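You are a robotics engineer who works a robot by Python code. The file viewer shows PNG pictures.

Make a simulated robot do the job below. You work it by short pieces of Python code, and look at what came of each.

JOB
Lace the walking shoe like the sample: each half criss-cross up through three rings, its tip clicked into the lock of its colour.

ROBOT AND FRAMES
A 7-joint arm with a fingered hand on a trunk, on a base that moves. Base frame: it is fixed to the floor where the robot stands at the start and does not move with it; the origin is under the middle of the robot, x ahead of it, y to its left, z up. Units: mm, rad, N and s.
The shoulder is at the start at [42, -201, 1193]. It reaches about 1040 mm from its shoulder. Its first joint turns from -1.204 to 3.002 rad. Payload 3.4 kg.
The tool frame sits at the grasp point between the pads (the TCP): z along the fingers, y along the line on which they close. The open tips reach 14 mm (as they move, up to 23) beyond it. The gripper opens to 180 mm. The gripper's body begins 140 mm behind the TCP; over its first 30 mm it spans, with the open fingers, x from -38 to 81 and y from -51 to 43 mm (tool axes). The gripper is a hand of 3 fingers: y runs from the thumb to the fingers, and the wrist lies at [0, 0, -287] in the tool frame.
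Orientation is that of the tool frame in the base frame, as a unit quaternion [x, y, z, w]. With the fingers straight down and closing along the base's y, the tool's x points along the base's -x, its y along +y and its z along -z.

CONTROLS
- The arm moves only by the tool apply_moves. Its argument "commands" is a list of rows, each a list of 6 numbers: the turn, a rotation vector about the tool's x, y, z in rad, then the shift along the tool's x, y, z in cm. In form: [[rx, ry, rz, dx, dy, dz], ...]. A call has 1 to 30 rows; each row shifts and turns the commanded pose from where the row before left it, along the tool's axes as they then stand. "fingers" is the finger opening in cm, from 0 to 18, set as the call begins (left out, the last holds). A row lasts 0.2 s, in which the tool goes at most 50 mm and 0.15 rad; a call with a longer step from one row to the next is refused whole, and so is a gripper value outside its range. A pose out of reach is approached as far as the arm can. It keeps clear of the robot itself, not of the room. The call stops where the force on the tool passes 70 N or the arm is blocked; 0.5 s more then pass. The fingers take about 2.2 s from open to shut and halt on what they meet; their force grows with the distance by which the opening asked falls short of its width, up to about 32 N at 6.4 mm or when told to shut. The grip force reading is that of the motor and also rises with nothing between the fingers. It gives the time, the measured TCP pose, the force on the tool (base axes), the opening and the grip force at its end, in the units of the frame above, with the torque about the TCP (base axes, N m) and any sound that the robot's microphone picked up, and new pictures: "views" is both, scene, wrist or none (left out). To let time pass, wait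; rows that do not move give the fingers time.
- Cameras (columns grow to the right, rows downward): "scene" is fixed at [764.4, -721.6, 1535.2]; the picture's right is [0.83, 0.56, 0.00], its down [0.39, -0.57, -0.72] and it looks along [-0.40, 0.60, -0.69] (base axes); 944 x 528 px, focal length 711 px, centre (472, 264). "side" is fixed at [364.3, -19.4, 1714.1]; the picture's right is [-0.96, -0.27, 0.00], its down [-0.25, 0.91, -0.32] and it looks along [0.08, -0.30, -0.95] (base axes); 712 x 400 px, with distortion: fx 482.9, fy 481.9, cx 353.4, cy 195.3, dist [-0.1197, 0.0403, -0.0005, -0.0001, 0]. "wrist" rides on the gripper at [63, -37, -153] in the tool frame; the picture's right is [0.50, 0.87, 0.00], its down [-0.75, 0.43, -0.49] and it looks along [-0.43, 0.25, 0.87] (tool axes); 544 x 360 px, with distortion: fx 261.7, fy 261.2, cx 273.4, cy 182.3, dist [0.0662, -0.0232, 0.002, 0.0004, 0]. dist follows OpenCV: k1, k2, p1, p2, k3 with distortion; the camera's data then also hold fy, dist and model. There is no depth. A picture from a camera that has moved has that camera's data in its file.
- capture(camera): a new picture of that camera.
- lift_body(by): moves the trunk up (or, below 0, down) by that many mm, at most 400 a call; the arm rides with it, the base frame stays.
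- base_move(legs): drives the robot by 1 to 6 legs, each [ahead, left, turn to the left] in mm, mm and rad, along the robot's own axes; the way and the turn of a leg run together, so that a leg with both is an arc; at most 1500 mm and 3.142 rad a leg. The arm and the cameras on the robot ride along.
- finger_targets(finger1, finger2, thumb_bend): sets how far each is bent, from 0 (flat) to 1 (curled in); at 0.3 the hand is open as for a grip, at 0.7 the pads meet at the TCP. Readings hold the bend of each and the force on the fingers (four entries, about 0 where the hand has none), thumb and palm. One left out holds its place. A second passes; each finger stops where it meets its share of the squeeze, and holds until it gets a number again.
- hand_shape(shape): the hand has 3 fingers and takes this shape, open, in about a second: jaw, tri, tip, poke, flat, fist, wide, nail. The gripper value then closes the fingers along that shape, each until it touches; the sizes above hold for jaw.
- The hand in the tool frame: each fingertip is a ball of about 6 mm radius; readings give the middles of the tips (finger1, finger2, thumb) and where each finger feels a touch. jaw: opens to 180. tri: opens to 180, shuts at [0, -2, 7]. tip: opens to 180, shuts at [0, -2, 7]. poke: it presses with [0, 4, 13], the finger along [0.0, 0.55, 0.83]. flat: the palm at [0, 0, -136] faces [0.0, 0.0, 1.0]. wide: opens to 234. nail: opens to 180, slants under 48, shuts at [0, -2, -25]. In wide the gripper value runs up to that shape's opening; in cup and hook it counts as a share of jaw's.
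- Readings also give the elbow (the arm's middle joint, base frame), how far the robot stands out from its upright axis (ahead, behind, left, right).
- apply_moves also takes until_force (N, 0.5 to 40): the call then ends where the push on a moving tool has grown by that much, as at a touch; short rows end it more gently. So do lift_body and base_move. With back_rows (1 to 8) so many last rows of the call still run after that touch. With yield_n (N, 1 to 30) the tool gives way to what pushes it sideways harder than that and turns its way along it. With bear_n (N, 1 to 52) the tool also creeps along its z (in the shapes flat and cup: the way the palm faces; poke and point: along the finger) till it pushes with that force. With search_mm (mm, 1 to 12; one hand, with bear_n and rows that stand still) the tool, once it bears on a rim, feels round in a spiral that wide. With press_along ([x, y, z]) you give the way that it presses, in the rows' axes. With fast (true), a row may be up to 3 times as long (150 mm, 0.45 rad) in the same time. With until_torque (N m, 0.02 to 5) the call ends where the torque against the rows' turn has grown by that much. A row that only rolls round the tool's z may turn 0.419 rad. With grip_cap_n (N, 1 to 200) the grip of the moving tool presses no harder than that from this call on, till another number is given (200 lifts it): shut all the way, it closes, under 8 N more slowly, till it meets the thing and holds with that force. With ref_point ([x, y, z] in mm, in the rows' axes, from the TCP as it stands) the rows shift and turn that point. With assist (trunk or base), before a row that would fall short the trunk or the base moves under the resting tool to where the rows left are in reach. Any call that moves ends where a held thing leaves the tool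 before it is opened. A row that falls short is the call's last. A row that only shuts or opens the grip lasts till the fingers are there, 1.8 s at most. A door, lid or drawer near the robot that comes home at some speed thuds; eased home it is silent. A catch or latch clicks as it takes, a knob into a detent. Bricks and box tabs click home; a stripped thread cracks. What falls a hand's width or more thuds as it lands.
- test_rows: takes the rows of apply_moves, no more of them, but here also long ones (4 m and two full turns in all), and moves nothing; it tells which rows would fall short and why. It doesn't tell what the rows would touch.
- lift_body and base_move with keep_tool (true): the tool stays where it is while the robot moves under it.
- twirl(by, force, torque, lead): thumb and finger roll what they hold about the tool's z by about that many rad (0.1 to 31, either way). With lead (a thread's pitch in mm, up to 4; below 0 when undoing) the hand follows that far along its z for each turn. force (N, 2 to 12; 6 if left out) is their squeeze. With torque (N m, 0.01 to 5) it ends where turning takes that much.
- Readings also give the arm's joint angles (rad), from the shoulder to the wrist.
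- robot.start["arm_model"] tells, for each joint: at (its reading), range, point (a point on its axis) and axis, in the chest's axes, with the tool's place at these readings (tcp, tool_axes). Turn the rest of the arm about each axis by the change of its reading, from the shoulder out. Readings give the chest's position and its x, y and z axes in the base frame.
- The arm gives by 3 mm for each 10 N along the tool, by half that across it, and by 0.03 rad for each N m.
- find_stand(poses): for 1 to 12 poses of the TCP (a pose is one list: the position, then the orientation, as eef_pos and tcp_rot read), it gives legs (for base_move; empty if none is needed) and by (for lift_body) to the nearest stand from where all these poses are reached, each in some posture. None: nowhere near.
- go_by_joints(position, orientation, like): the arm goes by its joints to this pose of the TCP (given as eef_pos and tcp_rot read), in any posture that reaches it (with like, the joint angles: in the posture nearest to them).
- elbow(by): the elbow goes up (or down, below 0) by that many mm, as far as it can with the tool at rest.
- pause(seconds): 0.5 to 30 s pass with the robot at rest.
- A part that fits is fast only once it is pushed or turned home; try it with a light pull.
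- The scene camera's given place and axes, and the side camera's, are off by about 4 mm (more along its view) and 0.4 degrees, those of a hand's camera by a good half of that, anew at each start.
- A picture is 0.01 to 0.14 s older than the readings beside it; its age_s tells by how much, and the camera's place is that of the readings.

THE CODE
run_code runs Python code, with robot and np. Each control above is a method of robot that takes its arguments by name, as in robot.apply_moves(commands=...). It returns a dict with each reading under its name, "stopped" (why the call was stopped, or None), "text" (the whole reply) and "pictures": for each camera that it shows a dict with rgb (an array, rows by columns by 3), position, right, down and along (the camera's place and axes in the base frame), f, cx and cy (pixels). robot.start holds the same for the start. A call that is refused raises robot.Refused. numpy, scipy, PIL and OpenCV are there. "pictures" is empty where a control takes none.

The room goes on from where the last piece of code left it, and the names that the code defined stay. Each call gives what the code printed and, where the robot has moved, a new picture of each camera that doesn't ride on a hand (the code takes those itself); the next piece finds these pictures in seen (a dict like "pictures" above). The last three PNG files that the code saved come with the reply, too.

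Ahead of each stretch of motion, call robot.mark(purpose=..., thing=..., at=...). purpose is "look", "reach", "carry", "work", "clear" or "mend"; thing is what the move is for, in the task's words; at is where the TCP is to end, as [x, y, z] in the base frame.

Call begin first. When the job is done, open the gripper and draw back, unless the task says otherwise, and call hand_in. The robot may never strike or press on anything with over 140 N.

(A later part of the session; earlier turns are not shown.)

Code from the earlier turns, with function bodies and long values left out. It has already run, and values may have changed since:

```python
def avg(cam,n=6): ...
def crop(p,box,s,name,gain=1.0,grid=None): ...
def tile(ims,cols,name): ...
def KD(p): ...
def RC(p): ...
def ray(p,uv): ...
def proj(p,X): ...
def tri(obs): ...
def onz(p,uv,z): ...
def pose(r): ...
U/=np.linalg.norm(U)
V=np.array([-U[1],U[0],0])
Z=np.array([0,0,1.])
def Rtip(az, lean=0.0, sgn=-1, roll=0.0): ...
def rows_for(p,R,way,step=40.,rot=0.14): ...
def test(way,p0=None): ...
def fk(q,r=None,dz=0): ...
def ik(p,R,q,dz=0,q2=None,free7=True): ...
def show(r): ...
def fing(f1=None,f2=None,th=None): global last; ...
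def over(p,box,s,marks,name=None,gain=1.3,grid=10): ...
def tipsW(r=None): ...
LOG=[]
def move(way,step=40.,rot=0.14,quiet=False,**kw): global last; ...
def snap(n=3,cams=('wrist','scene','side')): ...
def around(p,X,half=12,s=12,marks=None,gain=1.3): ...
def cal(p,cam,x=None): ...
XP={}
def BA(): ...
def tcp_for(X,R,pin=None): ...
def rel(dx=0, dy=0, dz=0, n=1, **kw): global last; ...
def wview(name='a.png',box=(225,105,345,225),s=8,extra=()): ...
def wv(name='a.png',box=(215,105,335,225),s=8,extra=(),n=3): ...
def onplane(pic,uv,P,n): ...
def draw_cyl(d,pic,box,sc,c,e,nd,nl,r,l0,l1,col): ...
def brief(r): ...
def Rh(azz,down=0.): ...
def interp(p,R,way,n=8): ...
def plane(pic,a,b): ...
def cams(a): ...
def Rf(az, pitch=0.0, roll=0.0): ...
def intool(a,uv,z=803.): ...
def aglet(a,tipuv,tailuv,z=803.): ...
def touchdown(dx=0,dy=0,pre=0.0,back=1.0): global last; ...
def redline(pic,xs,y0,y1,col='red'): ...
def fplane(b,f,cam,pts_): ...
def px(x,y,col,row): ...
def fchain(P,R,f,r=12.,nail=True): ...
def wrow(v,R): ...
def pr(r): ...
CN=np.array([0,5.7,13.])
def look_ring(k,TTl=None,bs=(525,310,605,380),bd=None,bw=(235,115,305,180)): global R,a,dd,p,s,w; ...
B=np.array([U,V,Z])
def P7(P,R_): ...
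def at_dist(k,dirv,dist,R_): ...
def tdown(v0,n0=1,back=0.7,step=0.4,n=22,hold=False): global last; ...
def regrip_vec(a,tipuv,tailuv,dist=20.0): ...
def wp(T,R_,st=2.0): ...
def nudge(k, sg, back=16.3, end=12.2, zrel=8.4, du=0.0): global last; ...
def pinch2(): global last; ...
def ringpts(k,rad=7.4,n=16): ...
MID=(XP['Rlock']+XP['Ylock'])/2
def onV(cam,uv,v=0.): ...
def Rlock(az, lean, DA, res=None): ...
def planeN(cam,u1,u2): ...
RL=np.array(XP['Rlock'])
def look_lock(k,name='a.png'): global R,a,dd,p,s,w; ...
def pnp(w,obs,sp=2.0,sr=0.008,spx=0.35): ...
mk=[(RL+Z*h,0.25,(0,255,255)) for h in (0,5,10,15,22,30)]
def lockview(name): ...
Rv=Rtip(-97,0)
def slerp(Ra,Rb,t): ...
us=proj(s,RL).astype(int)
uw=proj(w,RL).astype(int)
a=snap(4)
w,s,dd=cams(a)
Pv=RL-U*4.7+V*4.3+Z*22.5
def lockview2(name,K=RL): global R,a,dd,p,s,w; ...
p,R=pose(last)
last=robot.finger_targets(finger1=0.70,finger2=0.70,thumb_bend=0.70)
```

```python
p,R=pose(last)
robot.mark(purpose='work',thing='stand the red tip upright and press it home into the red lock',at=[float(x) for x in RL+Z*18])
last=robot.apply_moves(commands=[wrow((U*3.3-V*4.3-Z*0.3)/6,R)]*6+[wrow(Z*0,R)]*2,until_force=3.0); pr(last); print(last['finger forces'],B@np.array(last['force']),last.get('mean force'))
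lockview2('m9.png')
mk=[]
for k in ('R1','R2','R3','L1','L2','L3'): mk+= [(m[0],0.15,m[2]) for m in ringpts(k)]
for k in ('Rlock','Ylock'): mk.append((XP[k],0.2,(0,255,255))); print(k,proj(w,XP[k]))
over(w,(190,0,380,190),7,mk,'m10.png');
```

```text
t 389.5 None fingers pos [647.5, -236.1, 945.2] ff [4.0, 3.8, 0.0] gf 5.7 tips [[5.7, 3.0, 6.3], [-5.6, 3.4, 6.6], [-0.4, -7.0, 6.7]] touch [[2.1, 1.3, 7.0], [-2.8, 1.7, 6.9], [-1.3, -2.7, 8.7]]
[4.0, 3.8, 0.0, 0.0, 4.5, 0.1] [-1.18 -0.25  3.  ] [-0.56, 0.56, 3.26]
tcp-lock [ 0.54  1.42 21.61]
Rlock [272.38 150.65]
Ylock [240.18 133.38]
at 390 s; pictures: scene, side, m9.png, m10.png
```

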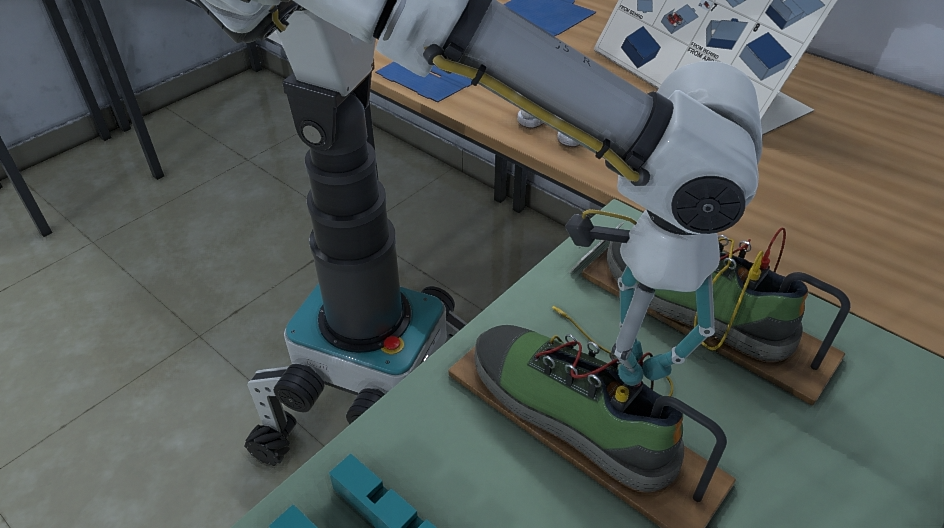

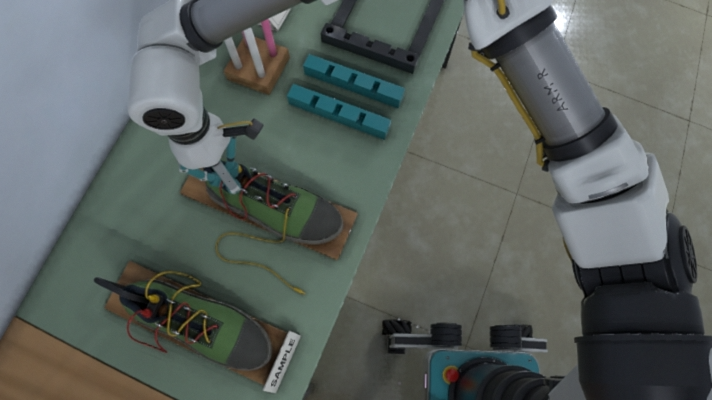

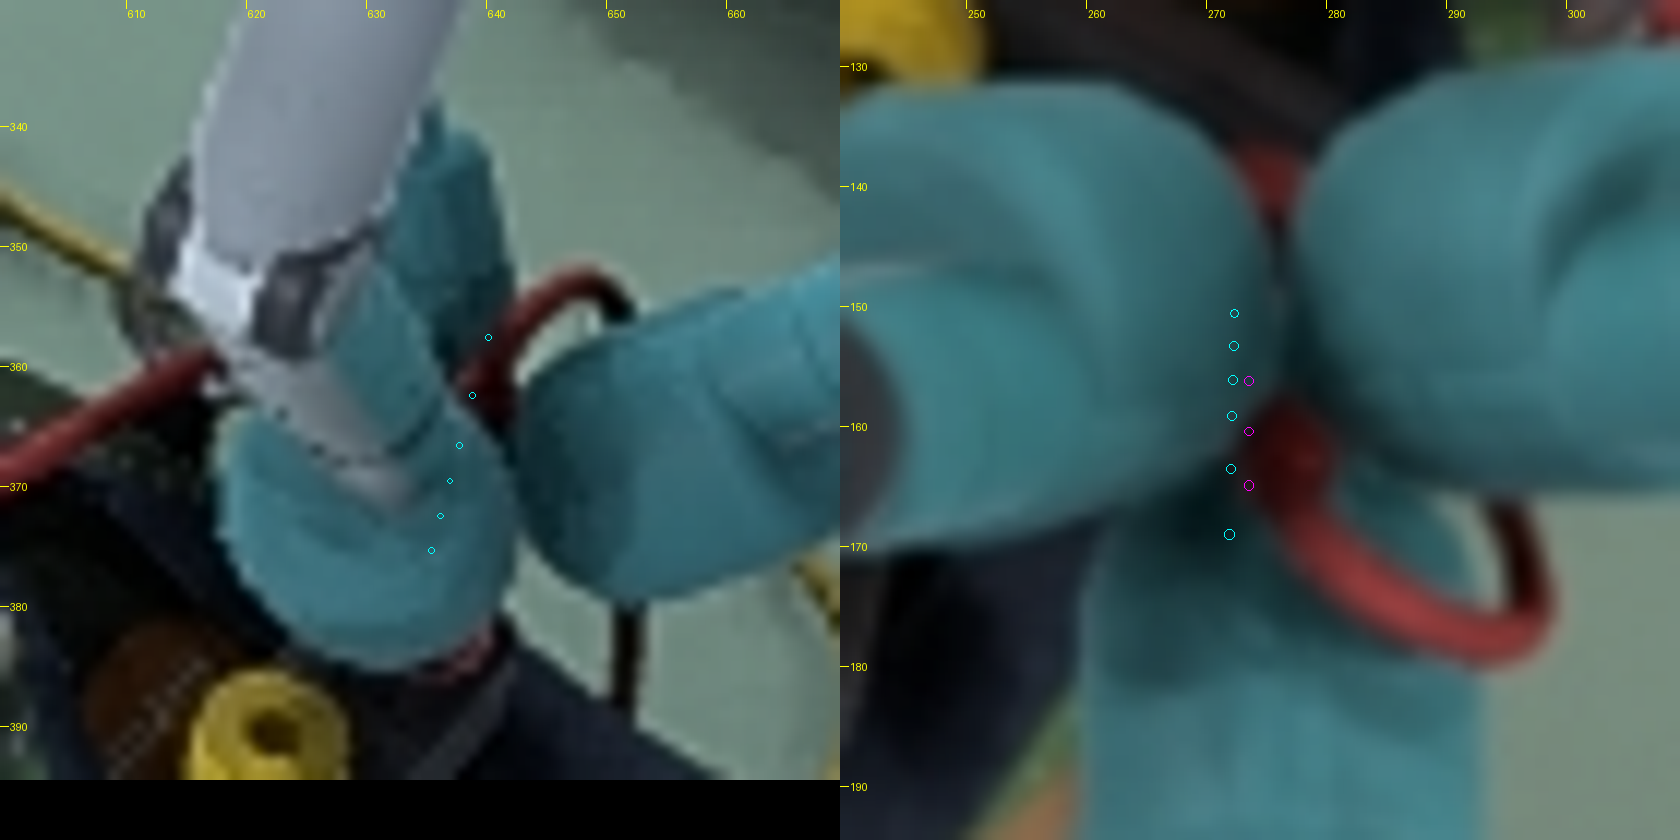

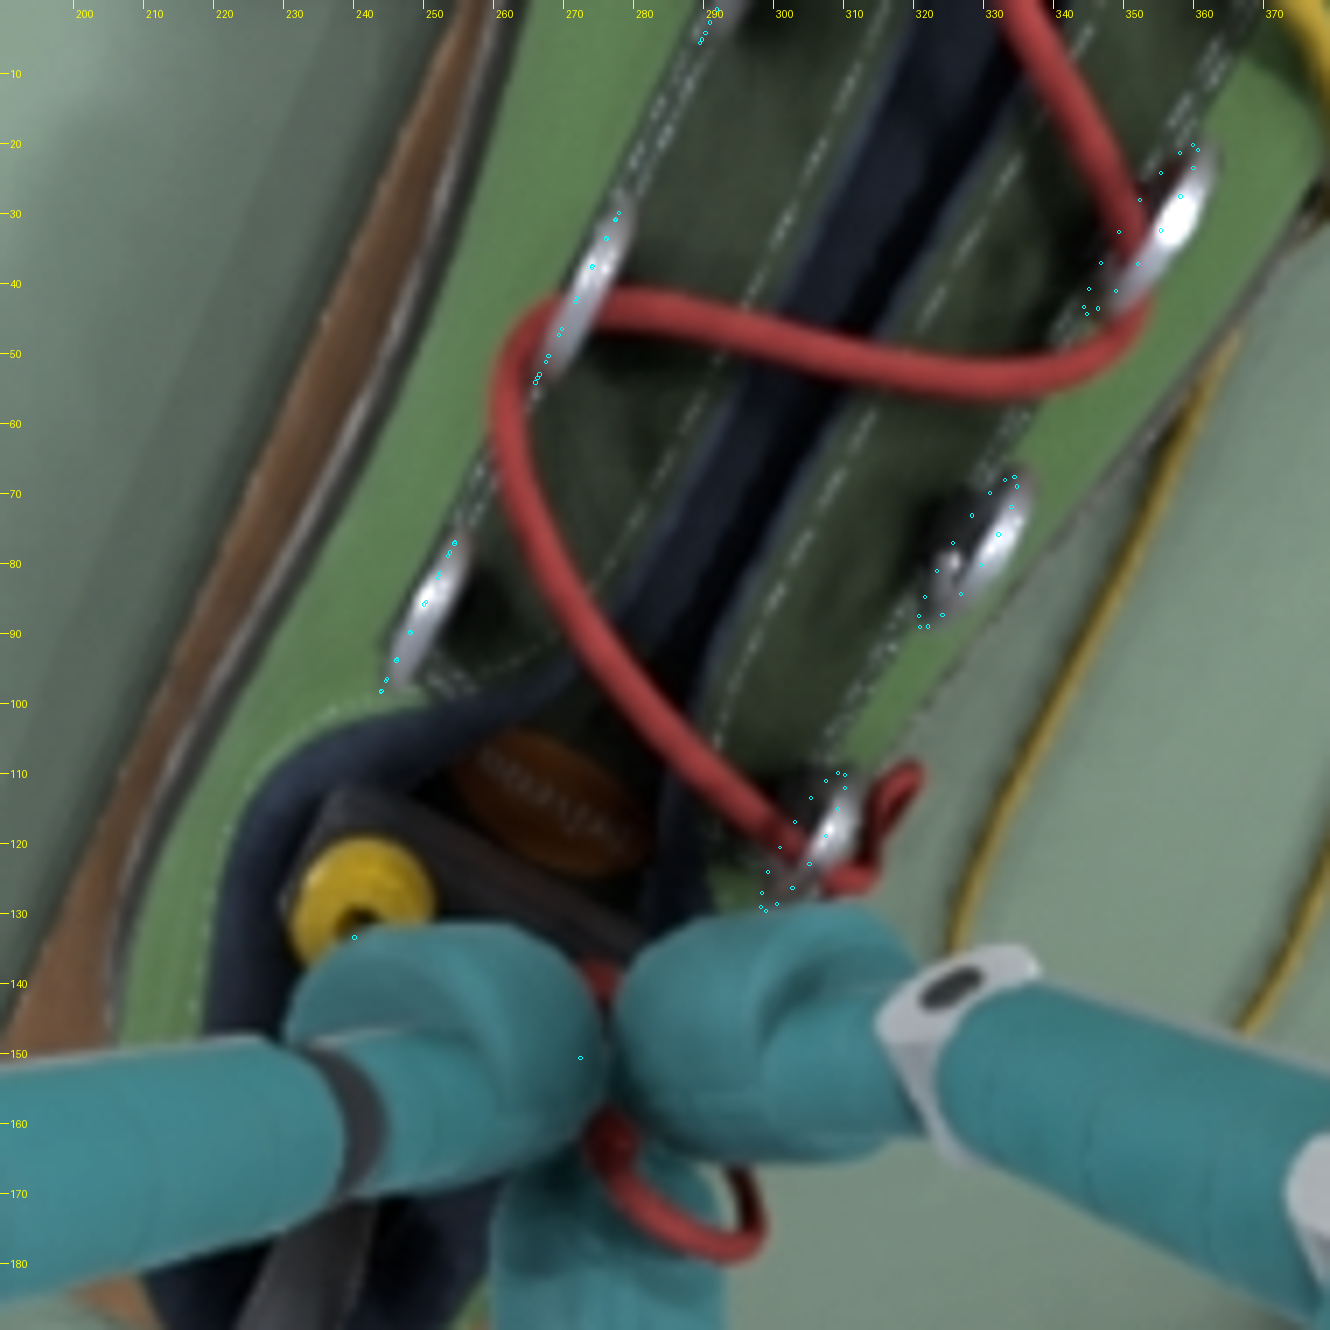

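```python
p,R=pose(last); P_d=p.copy()
last=robot.apply_moves(commands=[wrow((-V*1.5+U*0.4)/3,R)]*3,grip_cap_n=16); pr(last); print(B@np.array(last['force']),B@(pose(last)[0]-RL))
last=robot.finger_targets(finger1=0.725,finger2=0.725,thumb_bend=0.725); pr(last); print(last['finger forces'],B@np.array(last['force']))
last=robot.apply_moves(commands=[wrow(-Z*0.6,R)]*10,until_force=9.0); print(last['text'])
lockview2('m11.png')
```

```text
t 390.4 None fingers pos [645.8, -238.0, 944.8] ff [2.6, 3.8, 0.0] gf 4.9 tips [[5.9, 4.0, 7.2], [-5.8, 2.9, 7.4], [-0.4, -7.0, 6.7]] touch [[1.9, 2.2, 7.1], [-2.3, 1.1, 7.3], [-0.7, -1.7, 7.2]]
[-0.41  0.86  0.9 ] [-0.92 -0.67 21.21]
t 391.3 None fingers pos [646.7, -238.7, 944.3] ff [5.6, 7.5, 0.0] gf 11.4 tips [[5.9, 4.0, 7.2], [-7.5, 5.4, 8.2], [-0.3, -3.8, 5.8]] touch [[1.8, 3.5, 7.9], [-4.1, 3.4, 7.0], [-0.7, 0.4, 6.5]]
[5.6, 7.5, 0.0, 0.1, 9.9, 0.1] [ 0.26 -0.47 -0.2 ]
clock: 392.3
eef_pos: [646.7, -238.7, 944.6]
tcp_rot: [0.063, 0.998, -0.004, -0.002]
force: [0.2, 0.0, 0.0]
ft_torque: [0.02, -0.03, -0.02]
grip_width: 0.0
gripper_force: 0.0
shape: fingers
bend: [0.7, 0.7, 0.72]
finger forces: [0.1, 0.0, 0.0, 0.0, 0.1, 0.0]
fingertips: [[5.8, 2.6, 5.4], [-6.0, 1.5, 6.4], [0.5, -2.1, 4.8]]
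joint angles: [-0.717, 2.388, 0.305, 1.454, -0.878, 1.094, 2.079]
elbow: [356.2, -388.8, 1382.6]
joints allow a turn about the tool's z of: [1.047, -5.236]
trunk travel left (down, up): [-308.0, 234.0]
robot x, y, heading: [-1.7, 2.5, 0.218]
stands out: [642.0, 290.0, 270.0, 544.0]
chest position: [23.9, -1.1, 1201.1]
chest axes: [[0.9734, 0.2187, -0.0684], [-0.2189, 0.9757, 0.0051], [0.0678, 0.01, 0.9976]]
stopped in row 2: the held thing left the tool; the commanded pose is now the measured one
tcp-lock [ 0.06 -1.26 21.01]
at 393 s; pictures: scene, side, m11.png
```

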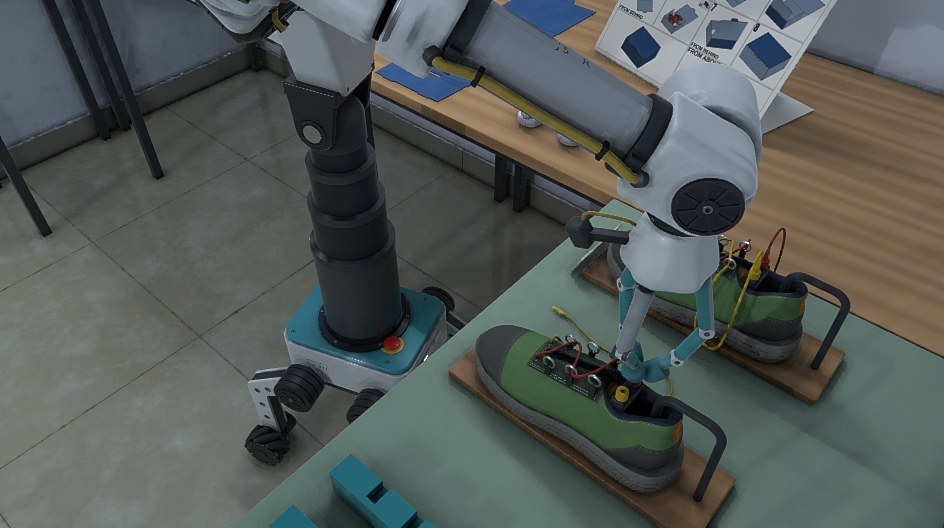

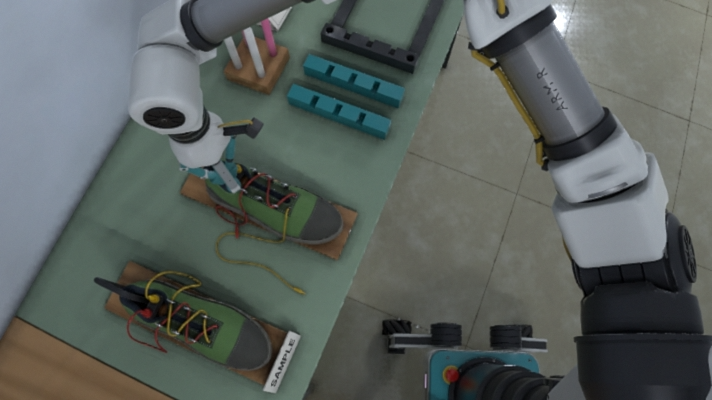

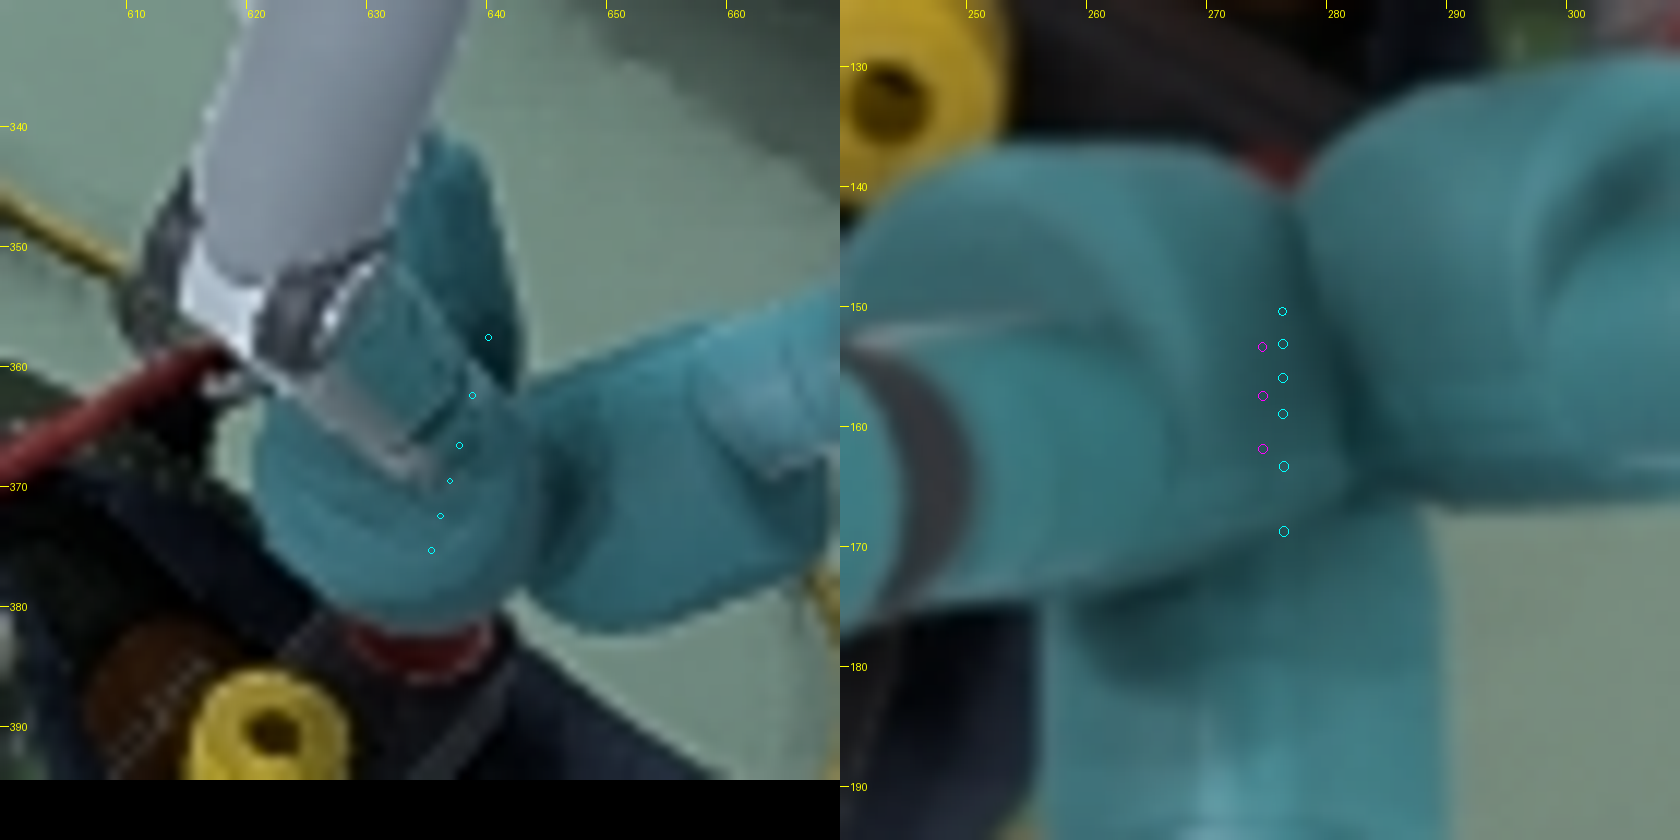

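```python
a=snap(12); w,s,dd=cams(a); p,R=pose(last)
tile([crop(a['side'],(190,170,320,300),7.5,None,1.4,10),crop(a['wrist'],(280,60,480,260),4.9,None,1.4,20)],2,'n1.png')
```

```text
at 393 s; pictures: n1.png
```

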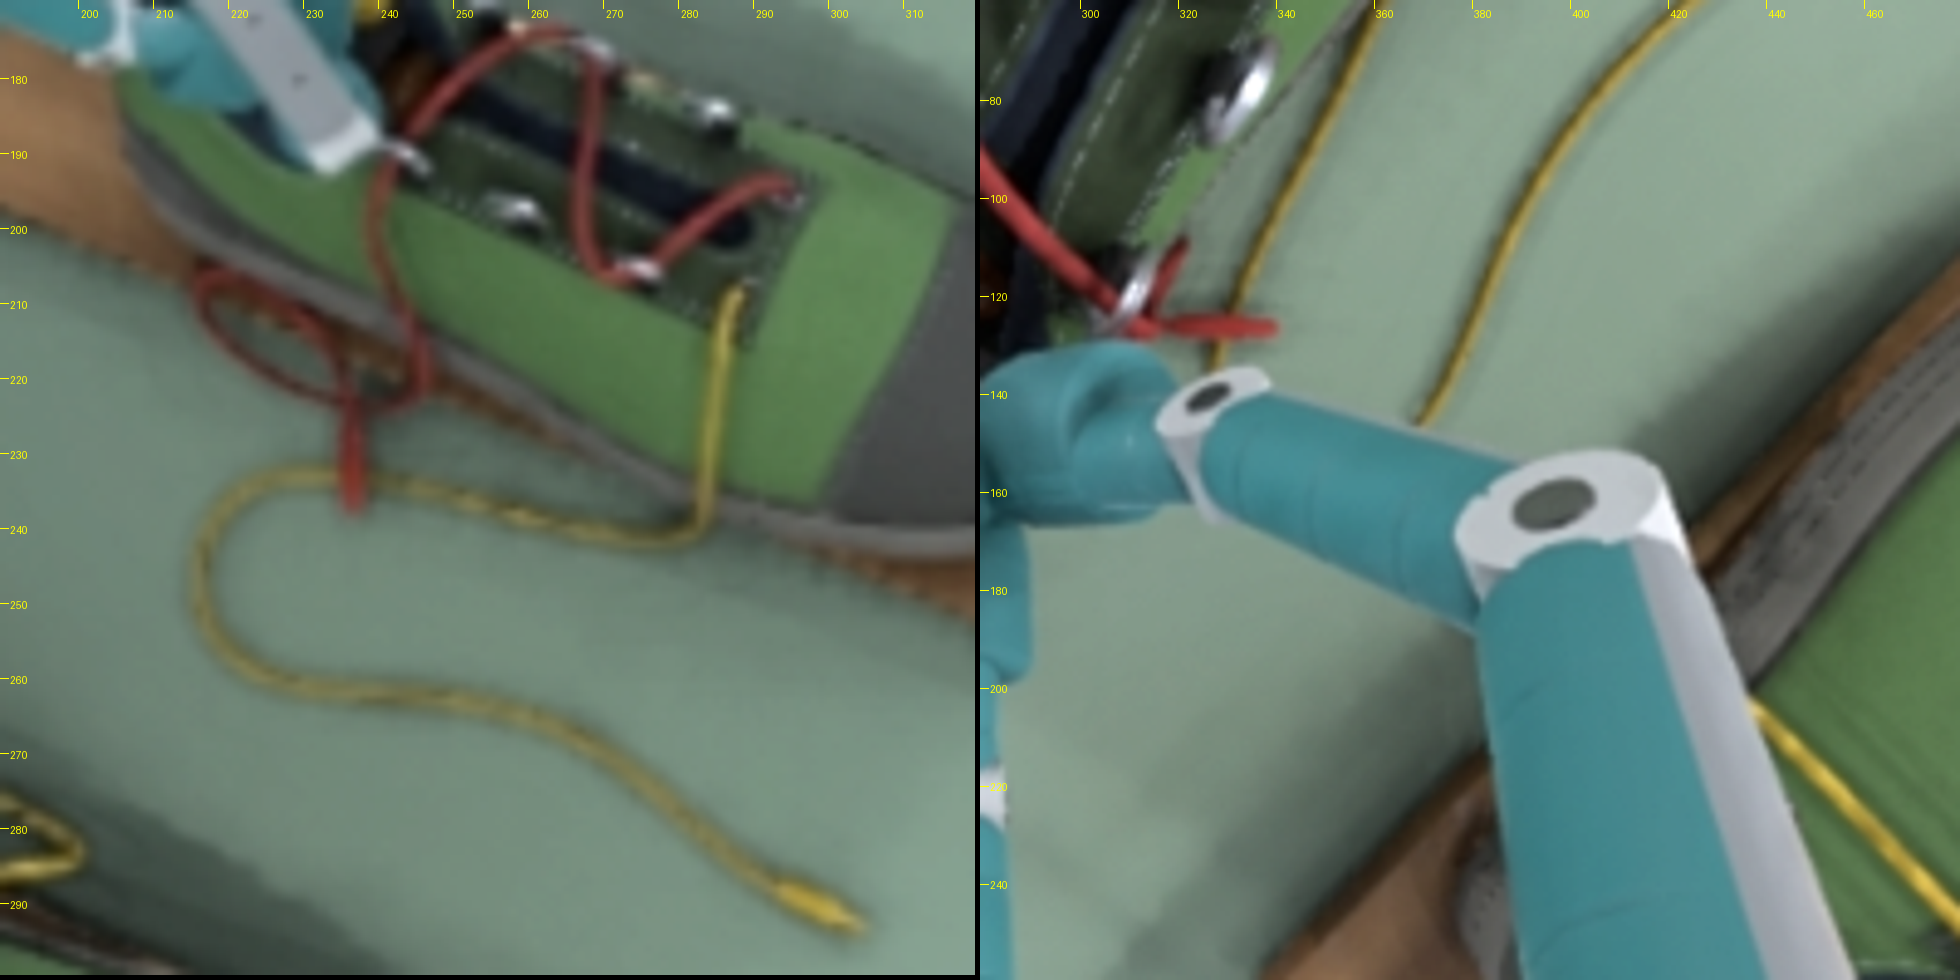

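```python
tile([crop(a['side'],(208,198,258,248),19,None,1.6,5),crop(a['wrist'],(300,100,350,150),19,None,1.5,5)],2,'n2.png')
offw=np.array((243.5,132.9))-proj(w,XP['Ylock']); print(offw)
for nm_,uw_,ud_ in (('tip',(340.3,126.4),(236.5,238.2)),('tail',(318.5,126.0),(236.3,225.5)),('cross',(329.5,126.3),(236.4,233.2))):
    X,res=tri([(w,np.array(uw_)-offw),(dd,ud_)]); print(nm_,X,res,onz(dd,ud_,803),onz(w,np.array(uw_)-offw,803),B@(X-MID))
for uv,z in (((250,223),812),((215,209),812),((232,210),820),((240,213),820)): print(uv,onz(dd,uv,z),B@(onz(dd,uv,z)-MID))
robot.capture(camera='wrist');
```

```text
[-0.85 -0.32]
tip [ 635.43 -161.33  804.41] [array([ 0.05, -0.19]), array([-0.11, -0.01])] [ 635.63 -161.59  803.  ] [ 635.91 -160.77  803.  ] [ -20.64   87.02 -119.06]
tail [ 644.1  -184.92  805.95] [array([ 0.07, -0.29]), array([-0.17, -0.02])] [ 644.67 -185.51  803.  ] [ 645.06 -184.01  803.  ] [  -9.15   64.68 -117.52]
cross [ 640.65 -171.39  799.94] [array([ 0.1 , -0.43]), array([-0.26, -0.03])] [ 639.21 -170.95  803.  ] [ 640.54 -172.21  803.  ] [ -14.23   77.68 -123.53]
(250, 223) [ 617.81 -195.96  812.  ] [ -33.88   50.5  -111.47]
(215, 209) [ 694.02 -203.71  812.  ] [  42.7    52.15 -111.47]
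(232, 210) [ 658.14 -209.34  820.  ] [   7.79   42.16 -103.47]
(240, 213) [ 640.99 -207.93  820.  ] [  -9.41   41.46 -103.47]
at 393 s; pictures: n2.png
```

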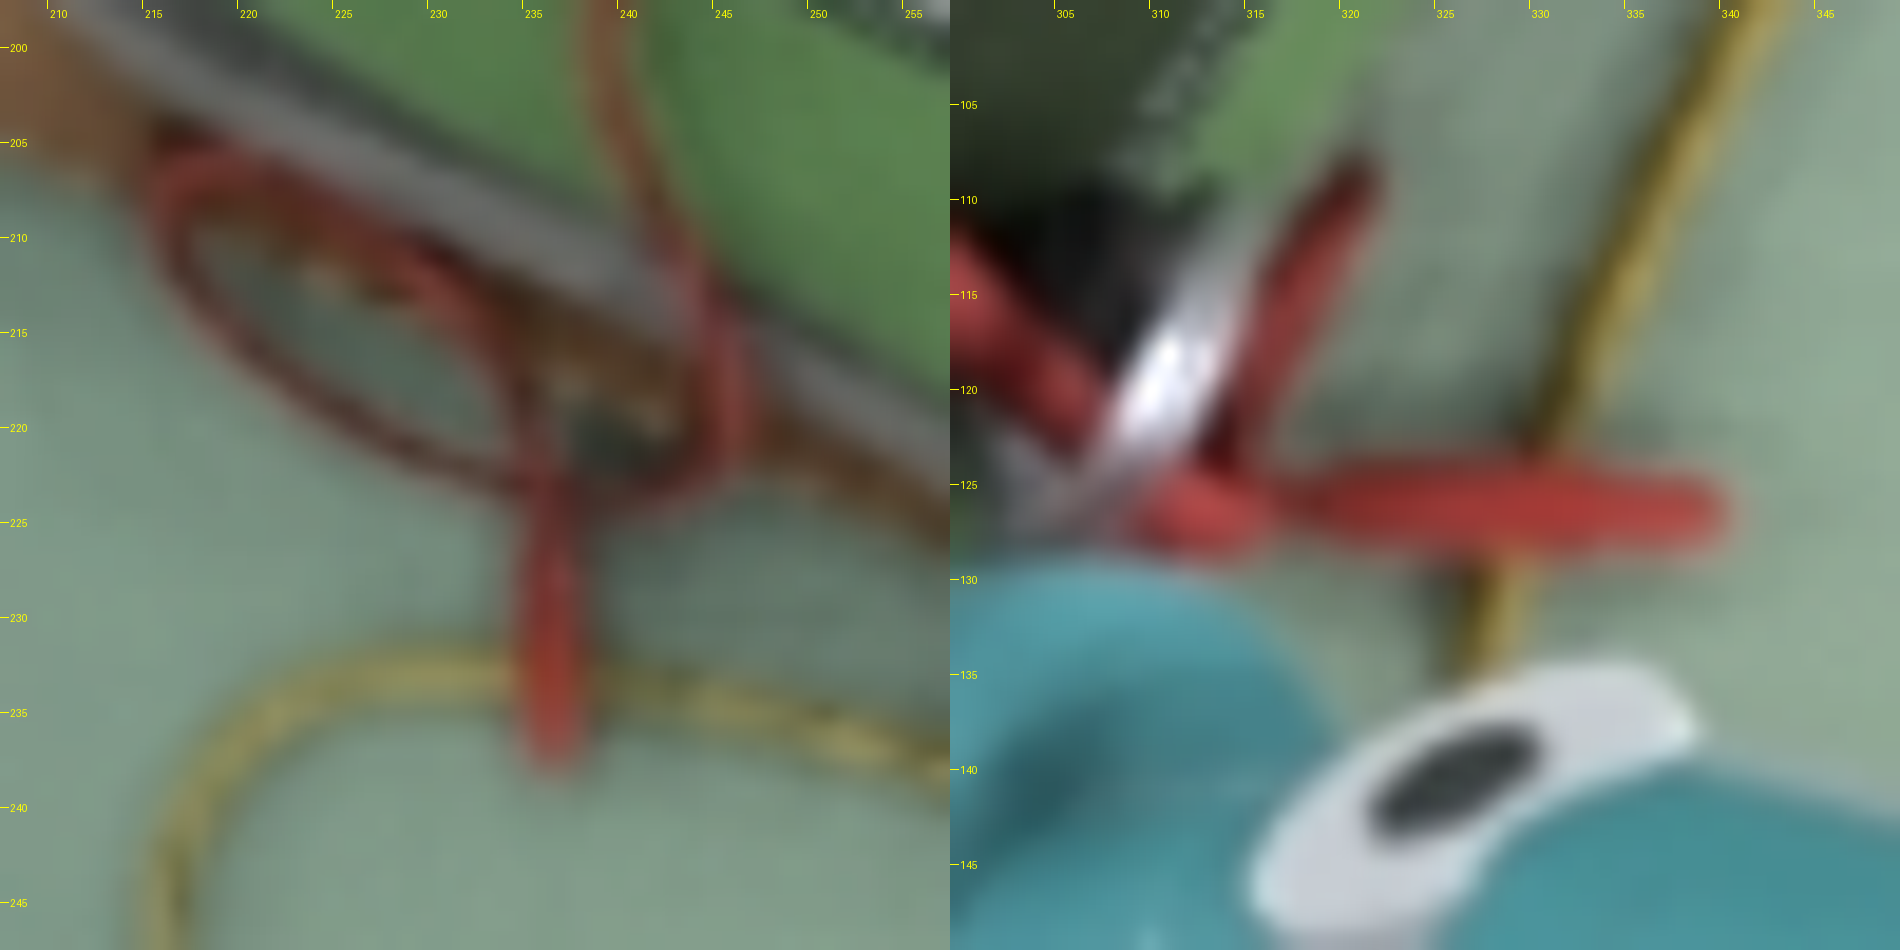

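```python
o=LOG[-4]; print(o['r']['clock']); w_,s_,d_=cams(o)
X,res=tri([(w_,np.array((276.7,162.3))-[1.0,-0.6]),(s_,(640.0,361.5))]); print('tail upright',B@(X-RL),res)
tile([crop(a['side'],(130,255,260,345),7.5,None,1.4,10),crop(a['scene'],(660,230,800,380),6,None,1.4,10)],2,'n3.png')
X,res=tri([(s,(708,348)),(dd,(200,284))]); print('loop bottom',X,res)
for uv in ((215,293),(240,308),(190,282)): print(onz(dd,uv,815))
robot.capture(camera='wrist');
```

```text
387.7
tail upright [-1.34  6.12 16.73] [array([-0.04, -0.11]), array([ 0.07, -0.03])]
loop bottom [678.45 -55.02 806.7 ] [array([-5.59,  0.29]), array([-3.78,  0.37])]
[635.72 -49.73 815.  ]
[581.55 -37.01 815.  ]
[688.57 -55.47 815.  ]
at 393 s; pictures: n3.png
```

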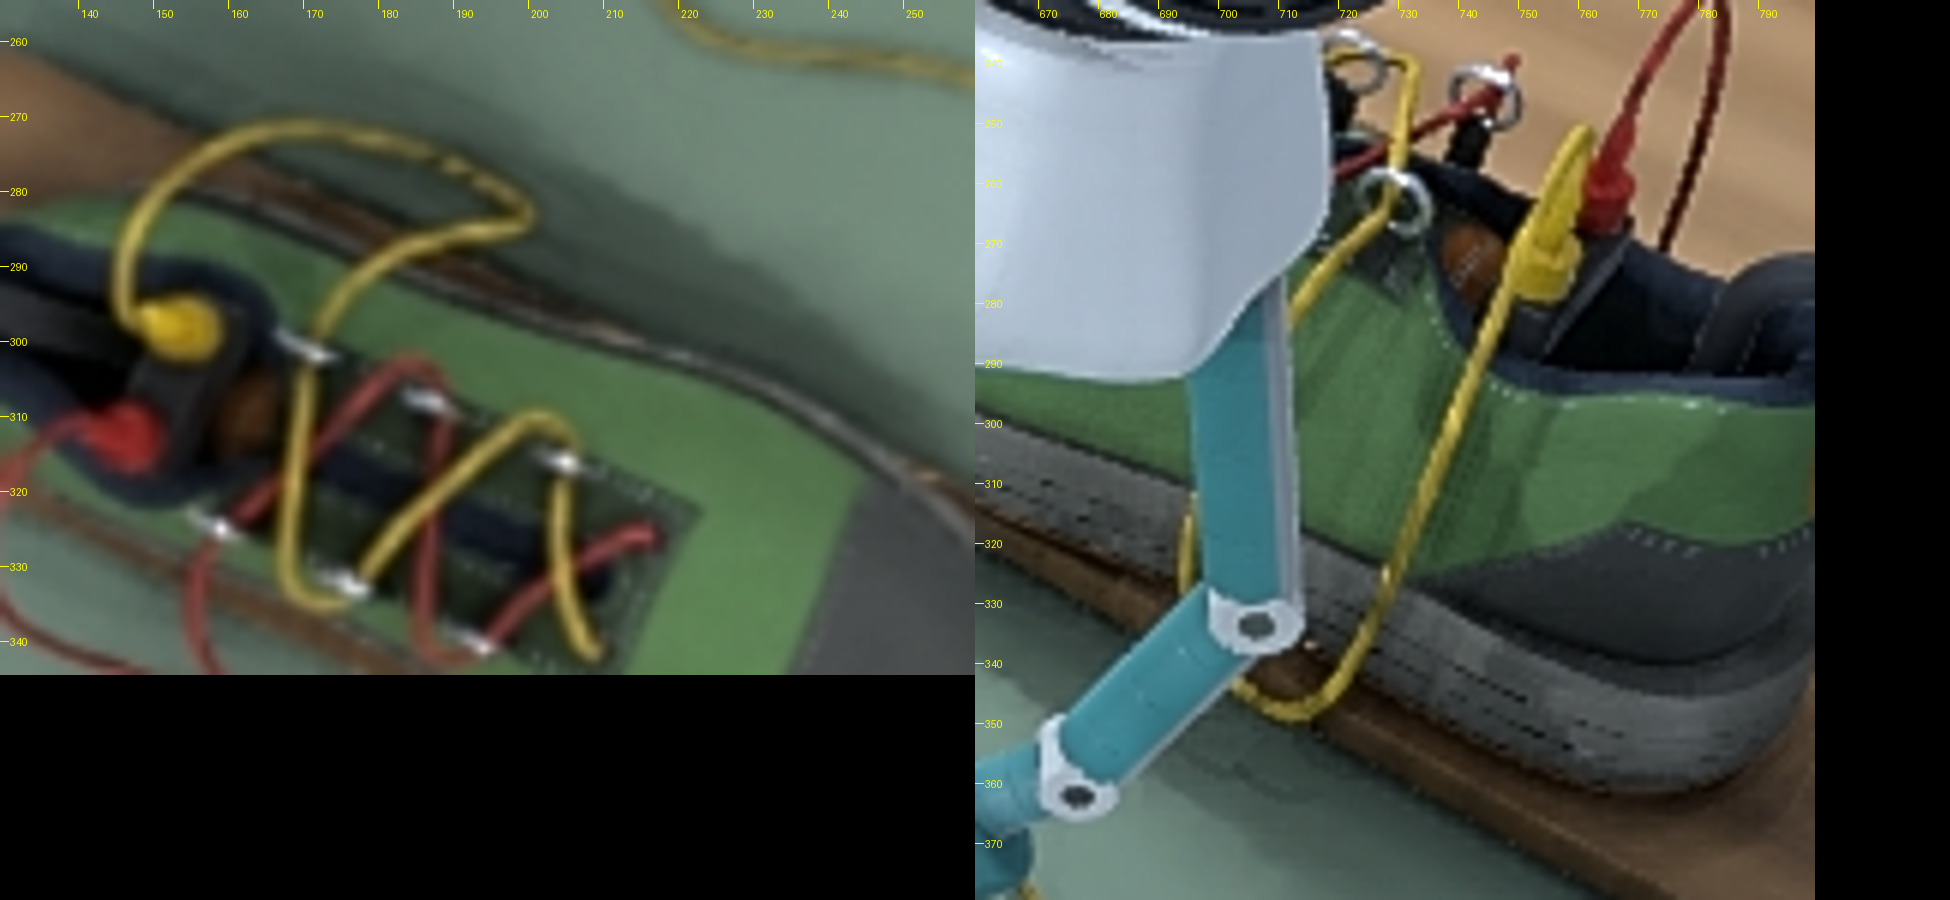

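```python
for o in LOG[-6:]:
    if abs(o['r']['clock']-389.5)<0.3:
        w_,s_,d_=cams(o); X,res=tri([(w_,np.array((276.7,162.3))-[1.0,-0.6]),(s_,(640.0,361.5))]); print('tail upright',B@(X-RL),res)
t=np.array([635.4,-161.3,805.]); d=t-np.array([644.1,-184.9,806.5]); d/=np.linalg.norm(d)
Rg=Rtip(90,2); Pg=t-d*18.0-Rg@CN; Pg[2]=818.5; print(Pg)
robot.mark(purpose='mend',thing='fallen red lace tip',at=[float(x) for x in Pg])
p,R=pose(last)
way=[(np.array([648,-205,985.]),Rtip(-20,3),30),(np.array([644,-168,960.]),Rtip(75,3),30),(Pg+V*4+Z*70,Rg,25),(Pg+V*2+Z*22,Rg,15)]
test([(p+Z*30,R)]+[(x[0],x[1]) for x in way]+[(Pg,Rg)])
move([(p+Z*32,R,12)],quiet=True,grip_cap_n=6)
for i in range(3):
    last=robot.finger_targets(finger1=0.683,finger2=0.683,thumb_bend=0.25); pr(last); print(last['bend'])
    if last['bend'][2]<0.28: break
```

```text
tail upright [-0.54  2.6  20.38] [array([0.27, 0.77]), array([-0.48,  0.19])]
[ 641.61 -172.92  818.5 ]
every row is in reach
fingertips at the last pose, as now bent (base frame): [[648.0, -176.0, 812.0], [636.0, -174.0, 812.0], [642.0, -171.0, 813.0]]
  err [ 1.5 -0.3  0. ] [0. 0. 0.]
t 395.9 None fingers pos [648.4, -238.9, 976.7] ff [0.0, 0.0, 0.0] gf 0.1 tips [[9.1, 5.6, 7.2], [-8.4, 5.0, 6.8], [0.0, -26.7, 11.0]] touch None
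[0.68, 0.68, 0.65]
t 397.4 None fingers pos [648.4, -238.9, 976.7] ff [0.0, 0.0, 0.0] gf 0.1 tips [[9.1, 5.6, 7.2], [-8.4, 5.0, 6.8], [-0.8, -58.2, 12.1]] touch None
[0.68, 0.68, 0.37]
t 398.8 None fingers pos [648.4, -238.9, 976.7] ff [0.0, 0.1, 0.0] gf 0.1 tips [[9.1, 5.6, 7.2], [-8.4, 5.0, 6.8], [-0.1, -88.9, 8.2]] touch None
[0.68, 0.68, 0.33]
at 399 s; pictures: scene, side
```

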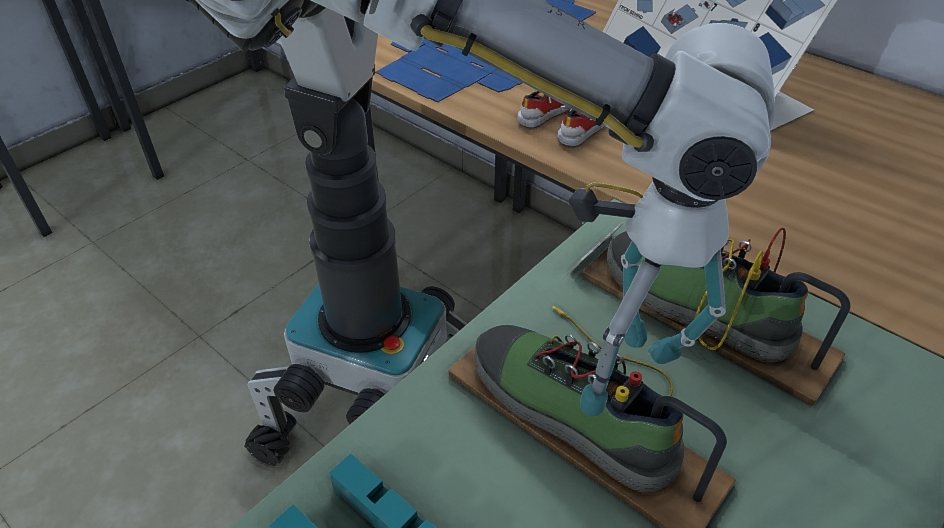

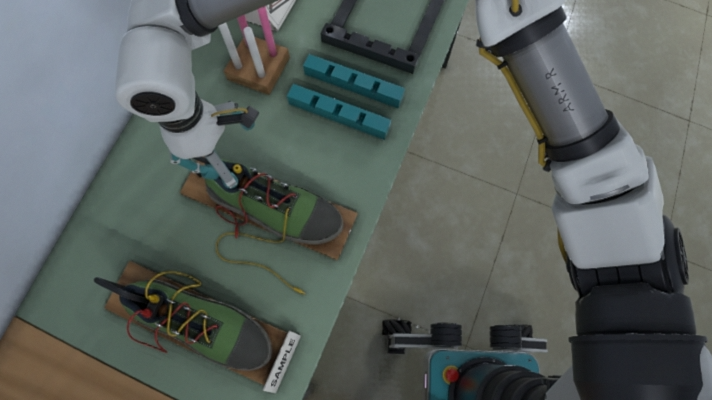

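```python
move(way[:3],quiet=True); pr(last)
if last['bend'][2]>0.28:
    last=robot.finger_targets(thumb_bend=0.25); pr(last)
move(way[3:],quiet=True,until_force=1.5); pr(last)
a=snap(8); w,s,dd=cams(a); p,R=pose(last)
tile([over(w,(225,105,335,205),9,[(t,0.3),(t-d*24.5,0.3)]),crop(a['wrist'],(0,0,544,360),1.8,None,1.3,50),crop(a['side'],(190,170,300,300),7,None,1.4,10)],2,'n4.png')
```

```text
err [-2.61  0.75 -0.4 ] [-0.17  0.11  0.23]
t 404.6 None fingers pos [639.5, -168.2, 888.1] ff [0.0, 0.1, 0.0] gf 0.1 tips [[9.1, 5.6, 7.2], [-8.4, 5.0, 6.8], [0.5, -103.1, 5.0]] touch None
  err [ 1.04 -0.37  0.9 ] [ 0.18 -0.12  0.11]
t 407.0 None fingers pos [642.9, -171.3, 841.4] ff [0.1, 0.1, 0.0] gf 0.1 tips [[9.1, 5.6, 7.2], [-8.4, 5.0, 6.8], [0.5, -103.1, 5.0]] touch None
at 407 s; pictures: scene, side, n4.png
```

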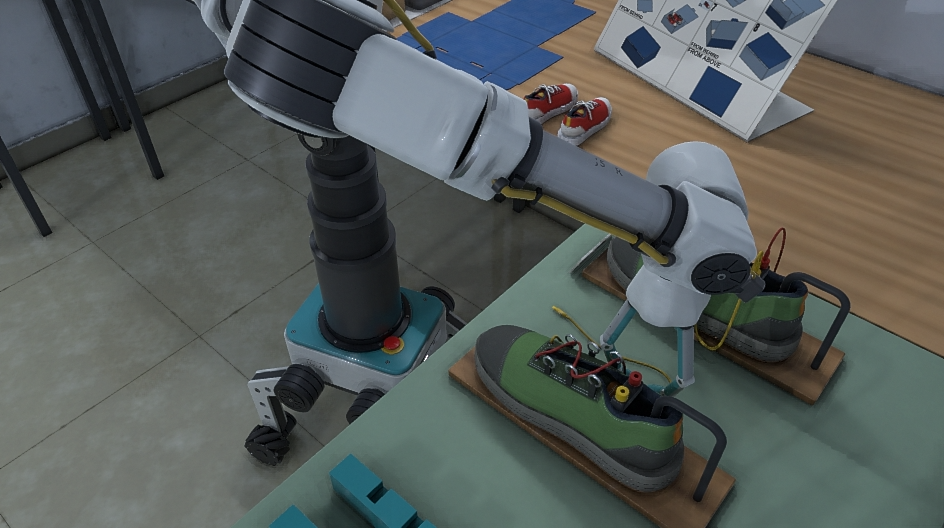

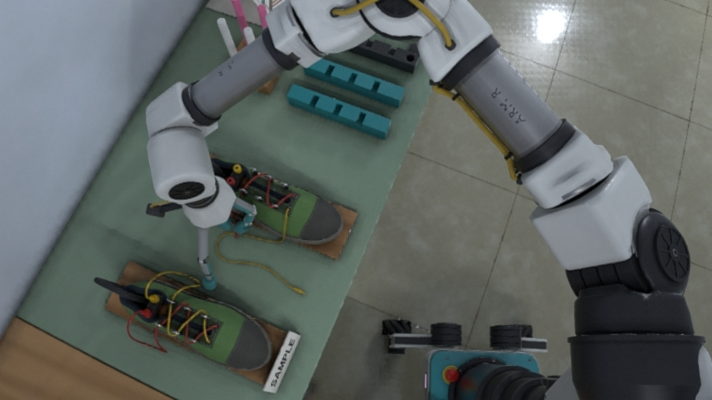

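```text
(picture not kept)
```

```python
t,d,az=aglet(a,(263.3,146.8),(280.0,150.0),805.5)
Pg=t-d*17.8-Rg@CN; Pg[2]=818.6; print(Pg, B@(Pg-p))
move([(Pg+Z*8,Rg,5),(Pg,Rg,1.2)],quiet=True,until_force=1.0); pr(last)
a=snap(8); w,s,dd=cams(a); p,R=pose(last)
tile([over(w,(235,115,335,205),9,[]),crop(a['wrist'],(0,0,544,360),1.7,None,1.3,50)],2,'n5.png')
```

```text
tip [ 635.81 -162.42  805.5 ] tail [ 640.15 -174.89  805.5 ] len 13.2 az 109.2
[ 641.66 -173.99  818.6 ] [ -0.9   -2.82 -22.8 ]
  err [ 0.04  1.99 -1.2 ] [ 0.18  0.01 -0.57]
t 410.2 stopped in row 11: the force on the tool changed by as much as was asked; the commanded pose now lies on the row's line, as far along as the tool got fingers pos [641.7, -172.0, 817.4] ff [0.0, 2.0, 0.0] gf 0.4 tips [[9.1, 5.6, 7.2], [-8.9, 5.2, 8.3], [0.5, -103.1, 5.0]] touch [None, [-35.7, 26.3, -24.7], None]
at 410 s; pictures: scene, side, n5.png
```

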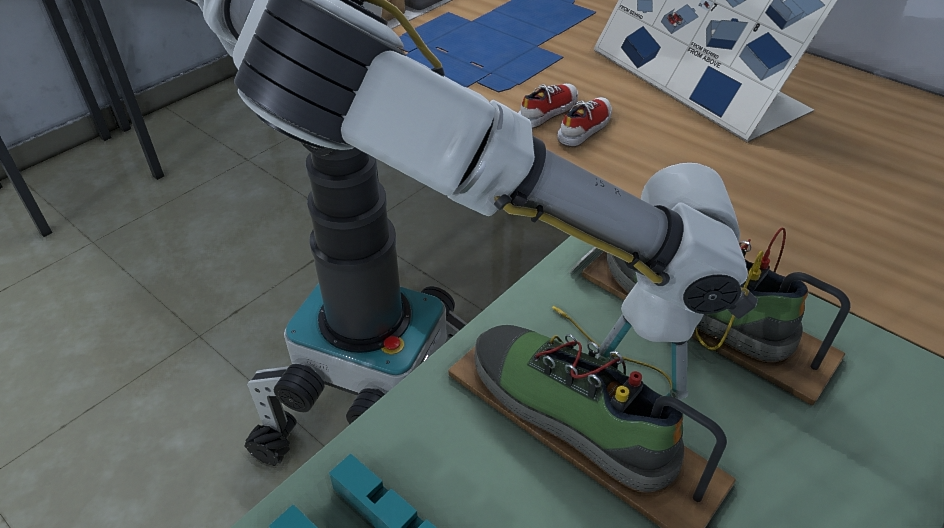

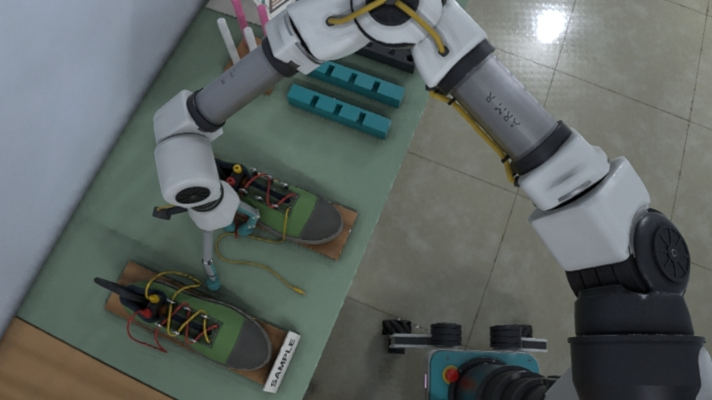

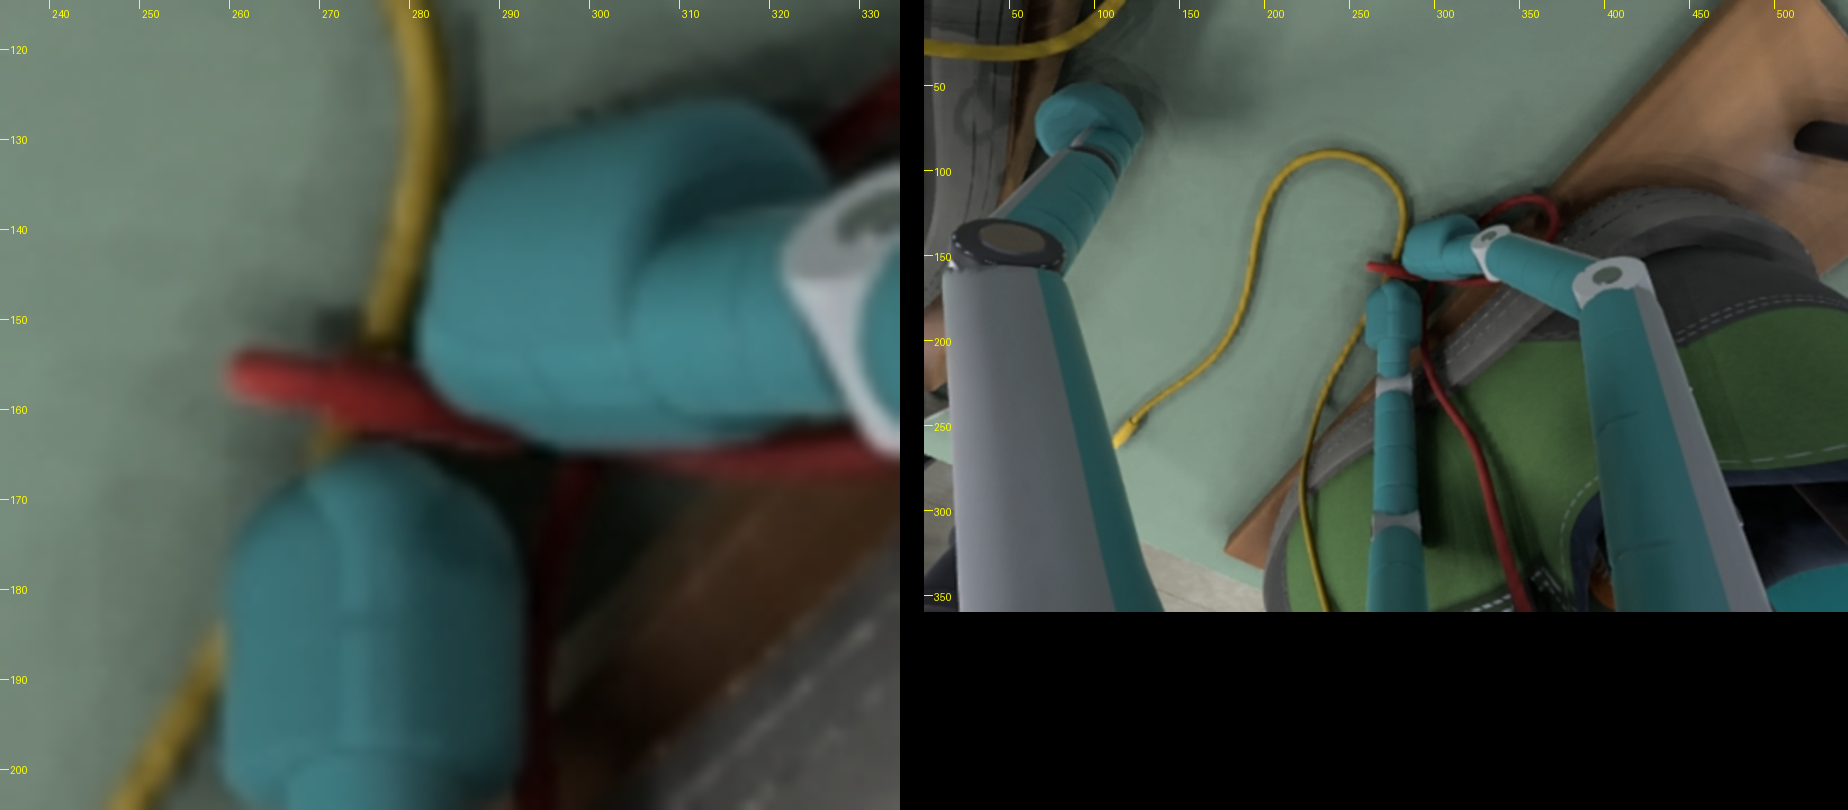

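```python
ok=pinch2(); print(ok)
a=snap(6); w,s,dd=cams(a); p,R=pose(last)
over(w,(235,115,335,205),9,[],'n6.png');
```

```text
t 411.6 None fingers pos [641.8, -172.5, 817.3] ff [0.9, 0.7, 0.0] gf 0.6 tips [[4.1, 3.9, 6.6], [-6.1, 2.5, 6.6], [0.5, -103.1, 5.0]] touch [[1.2, 3.7, 11.5], [-3.3, 5.2, 13.4], None]
t 412.6 None fingers pos [641.8, -172.5, 817.1] ff [3.8, 3.7, 0.1] gf 3.6 tips [[5.4, -0.1, 6.3], [-4.5, 0.2, 5.6], [0.5, -103.1, 5.0]] touch [[3.5, 2.1, 13.9], [-1.2, 3.3, 13.1], None]
True
at 413 s; pictures: scene, side, n6.png
```

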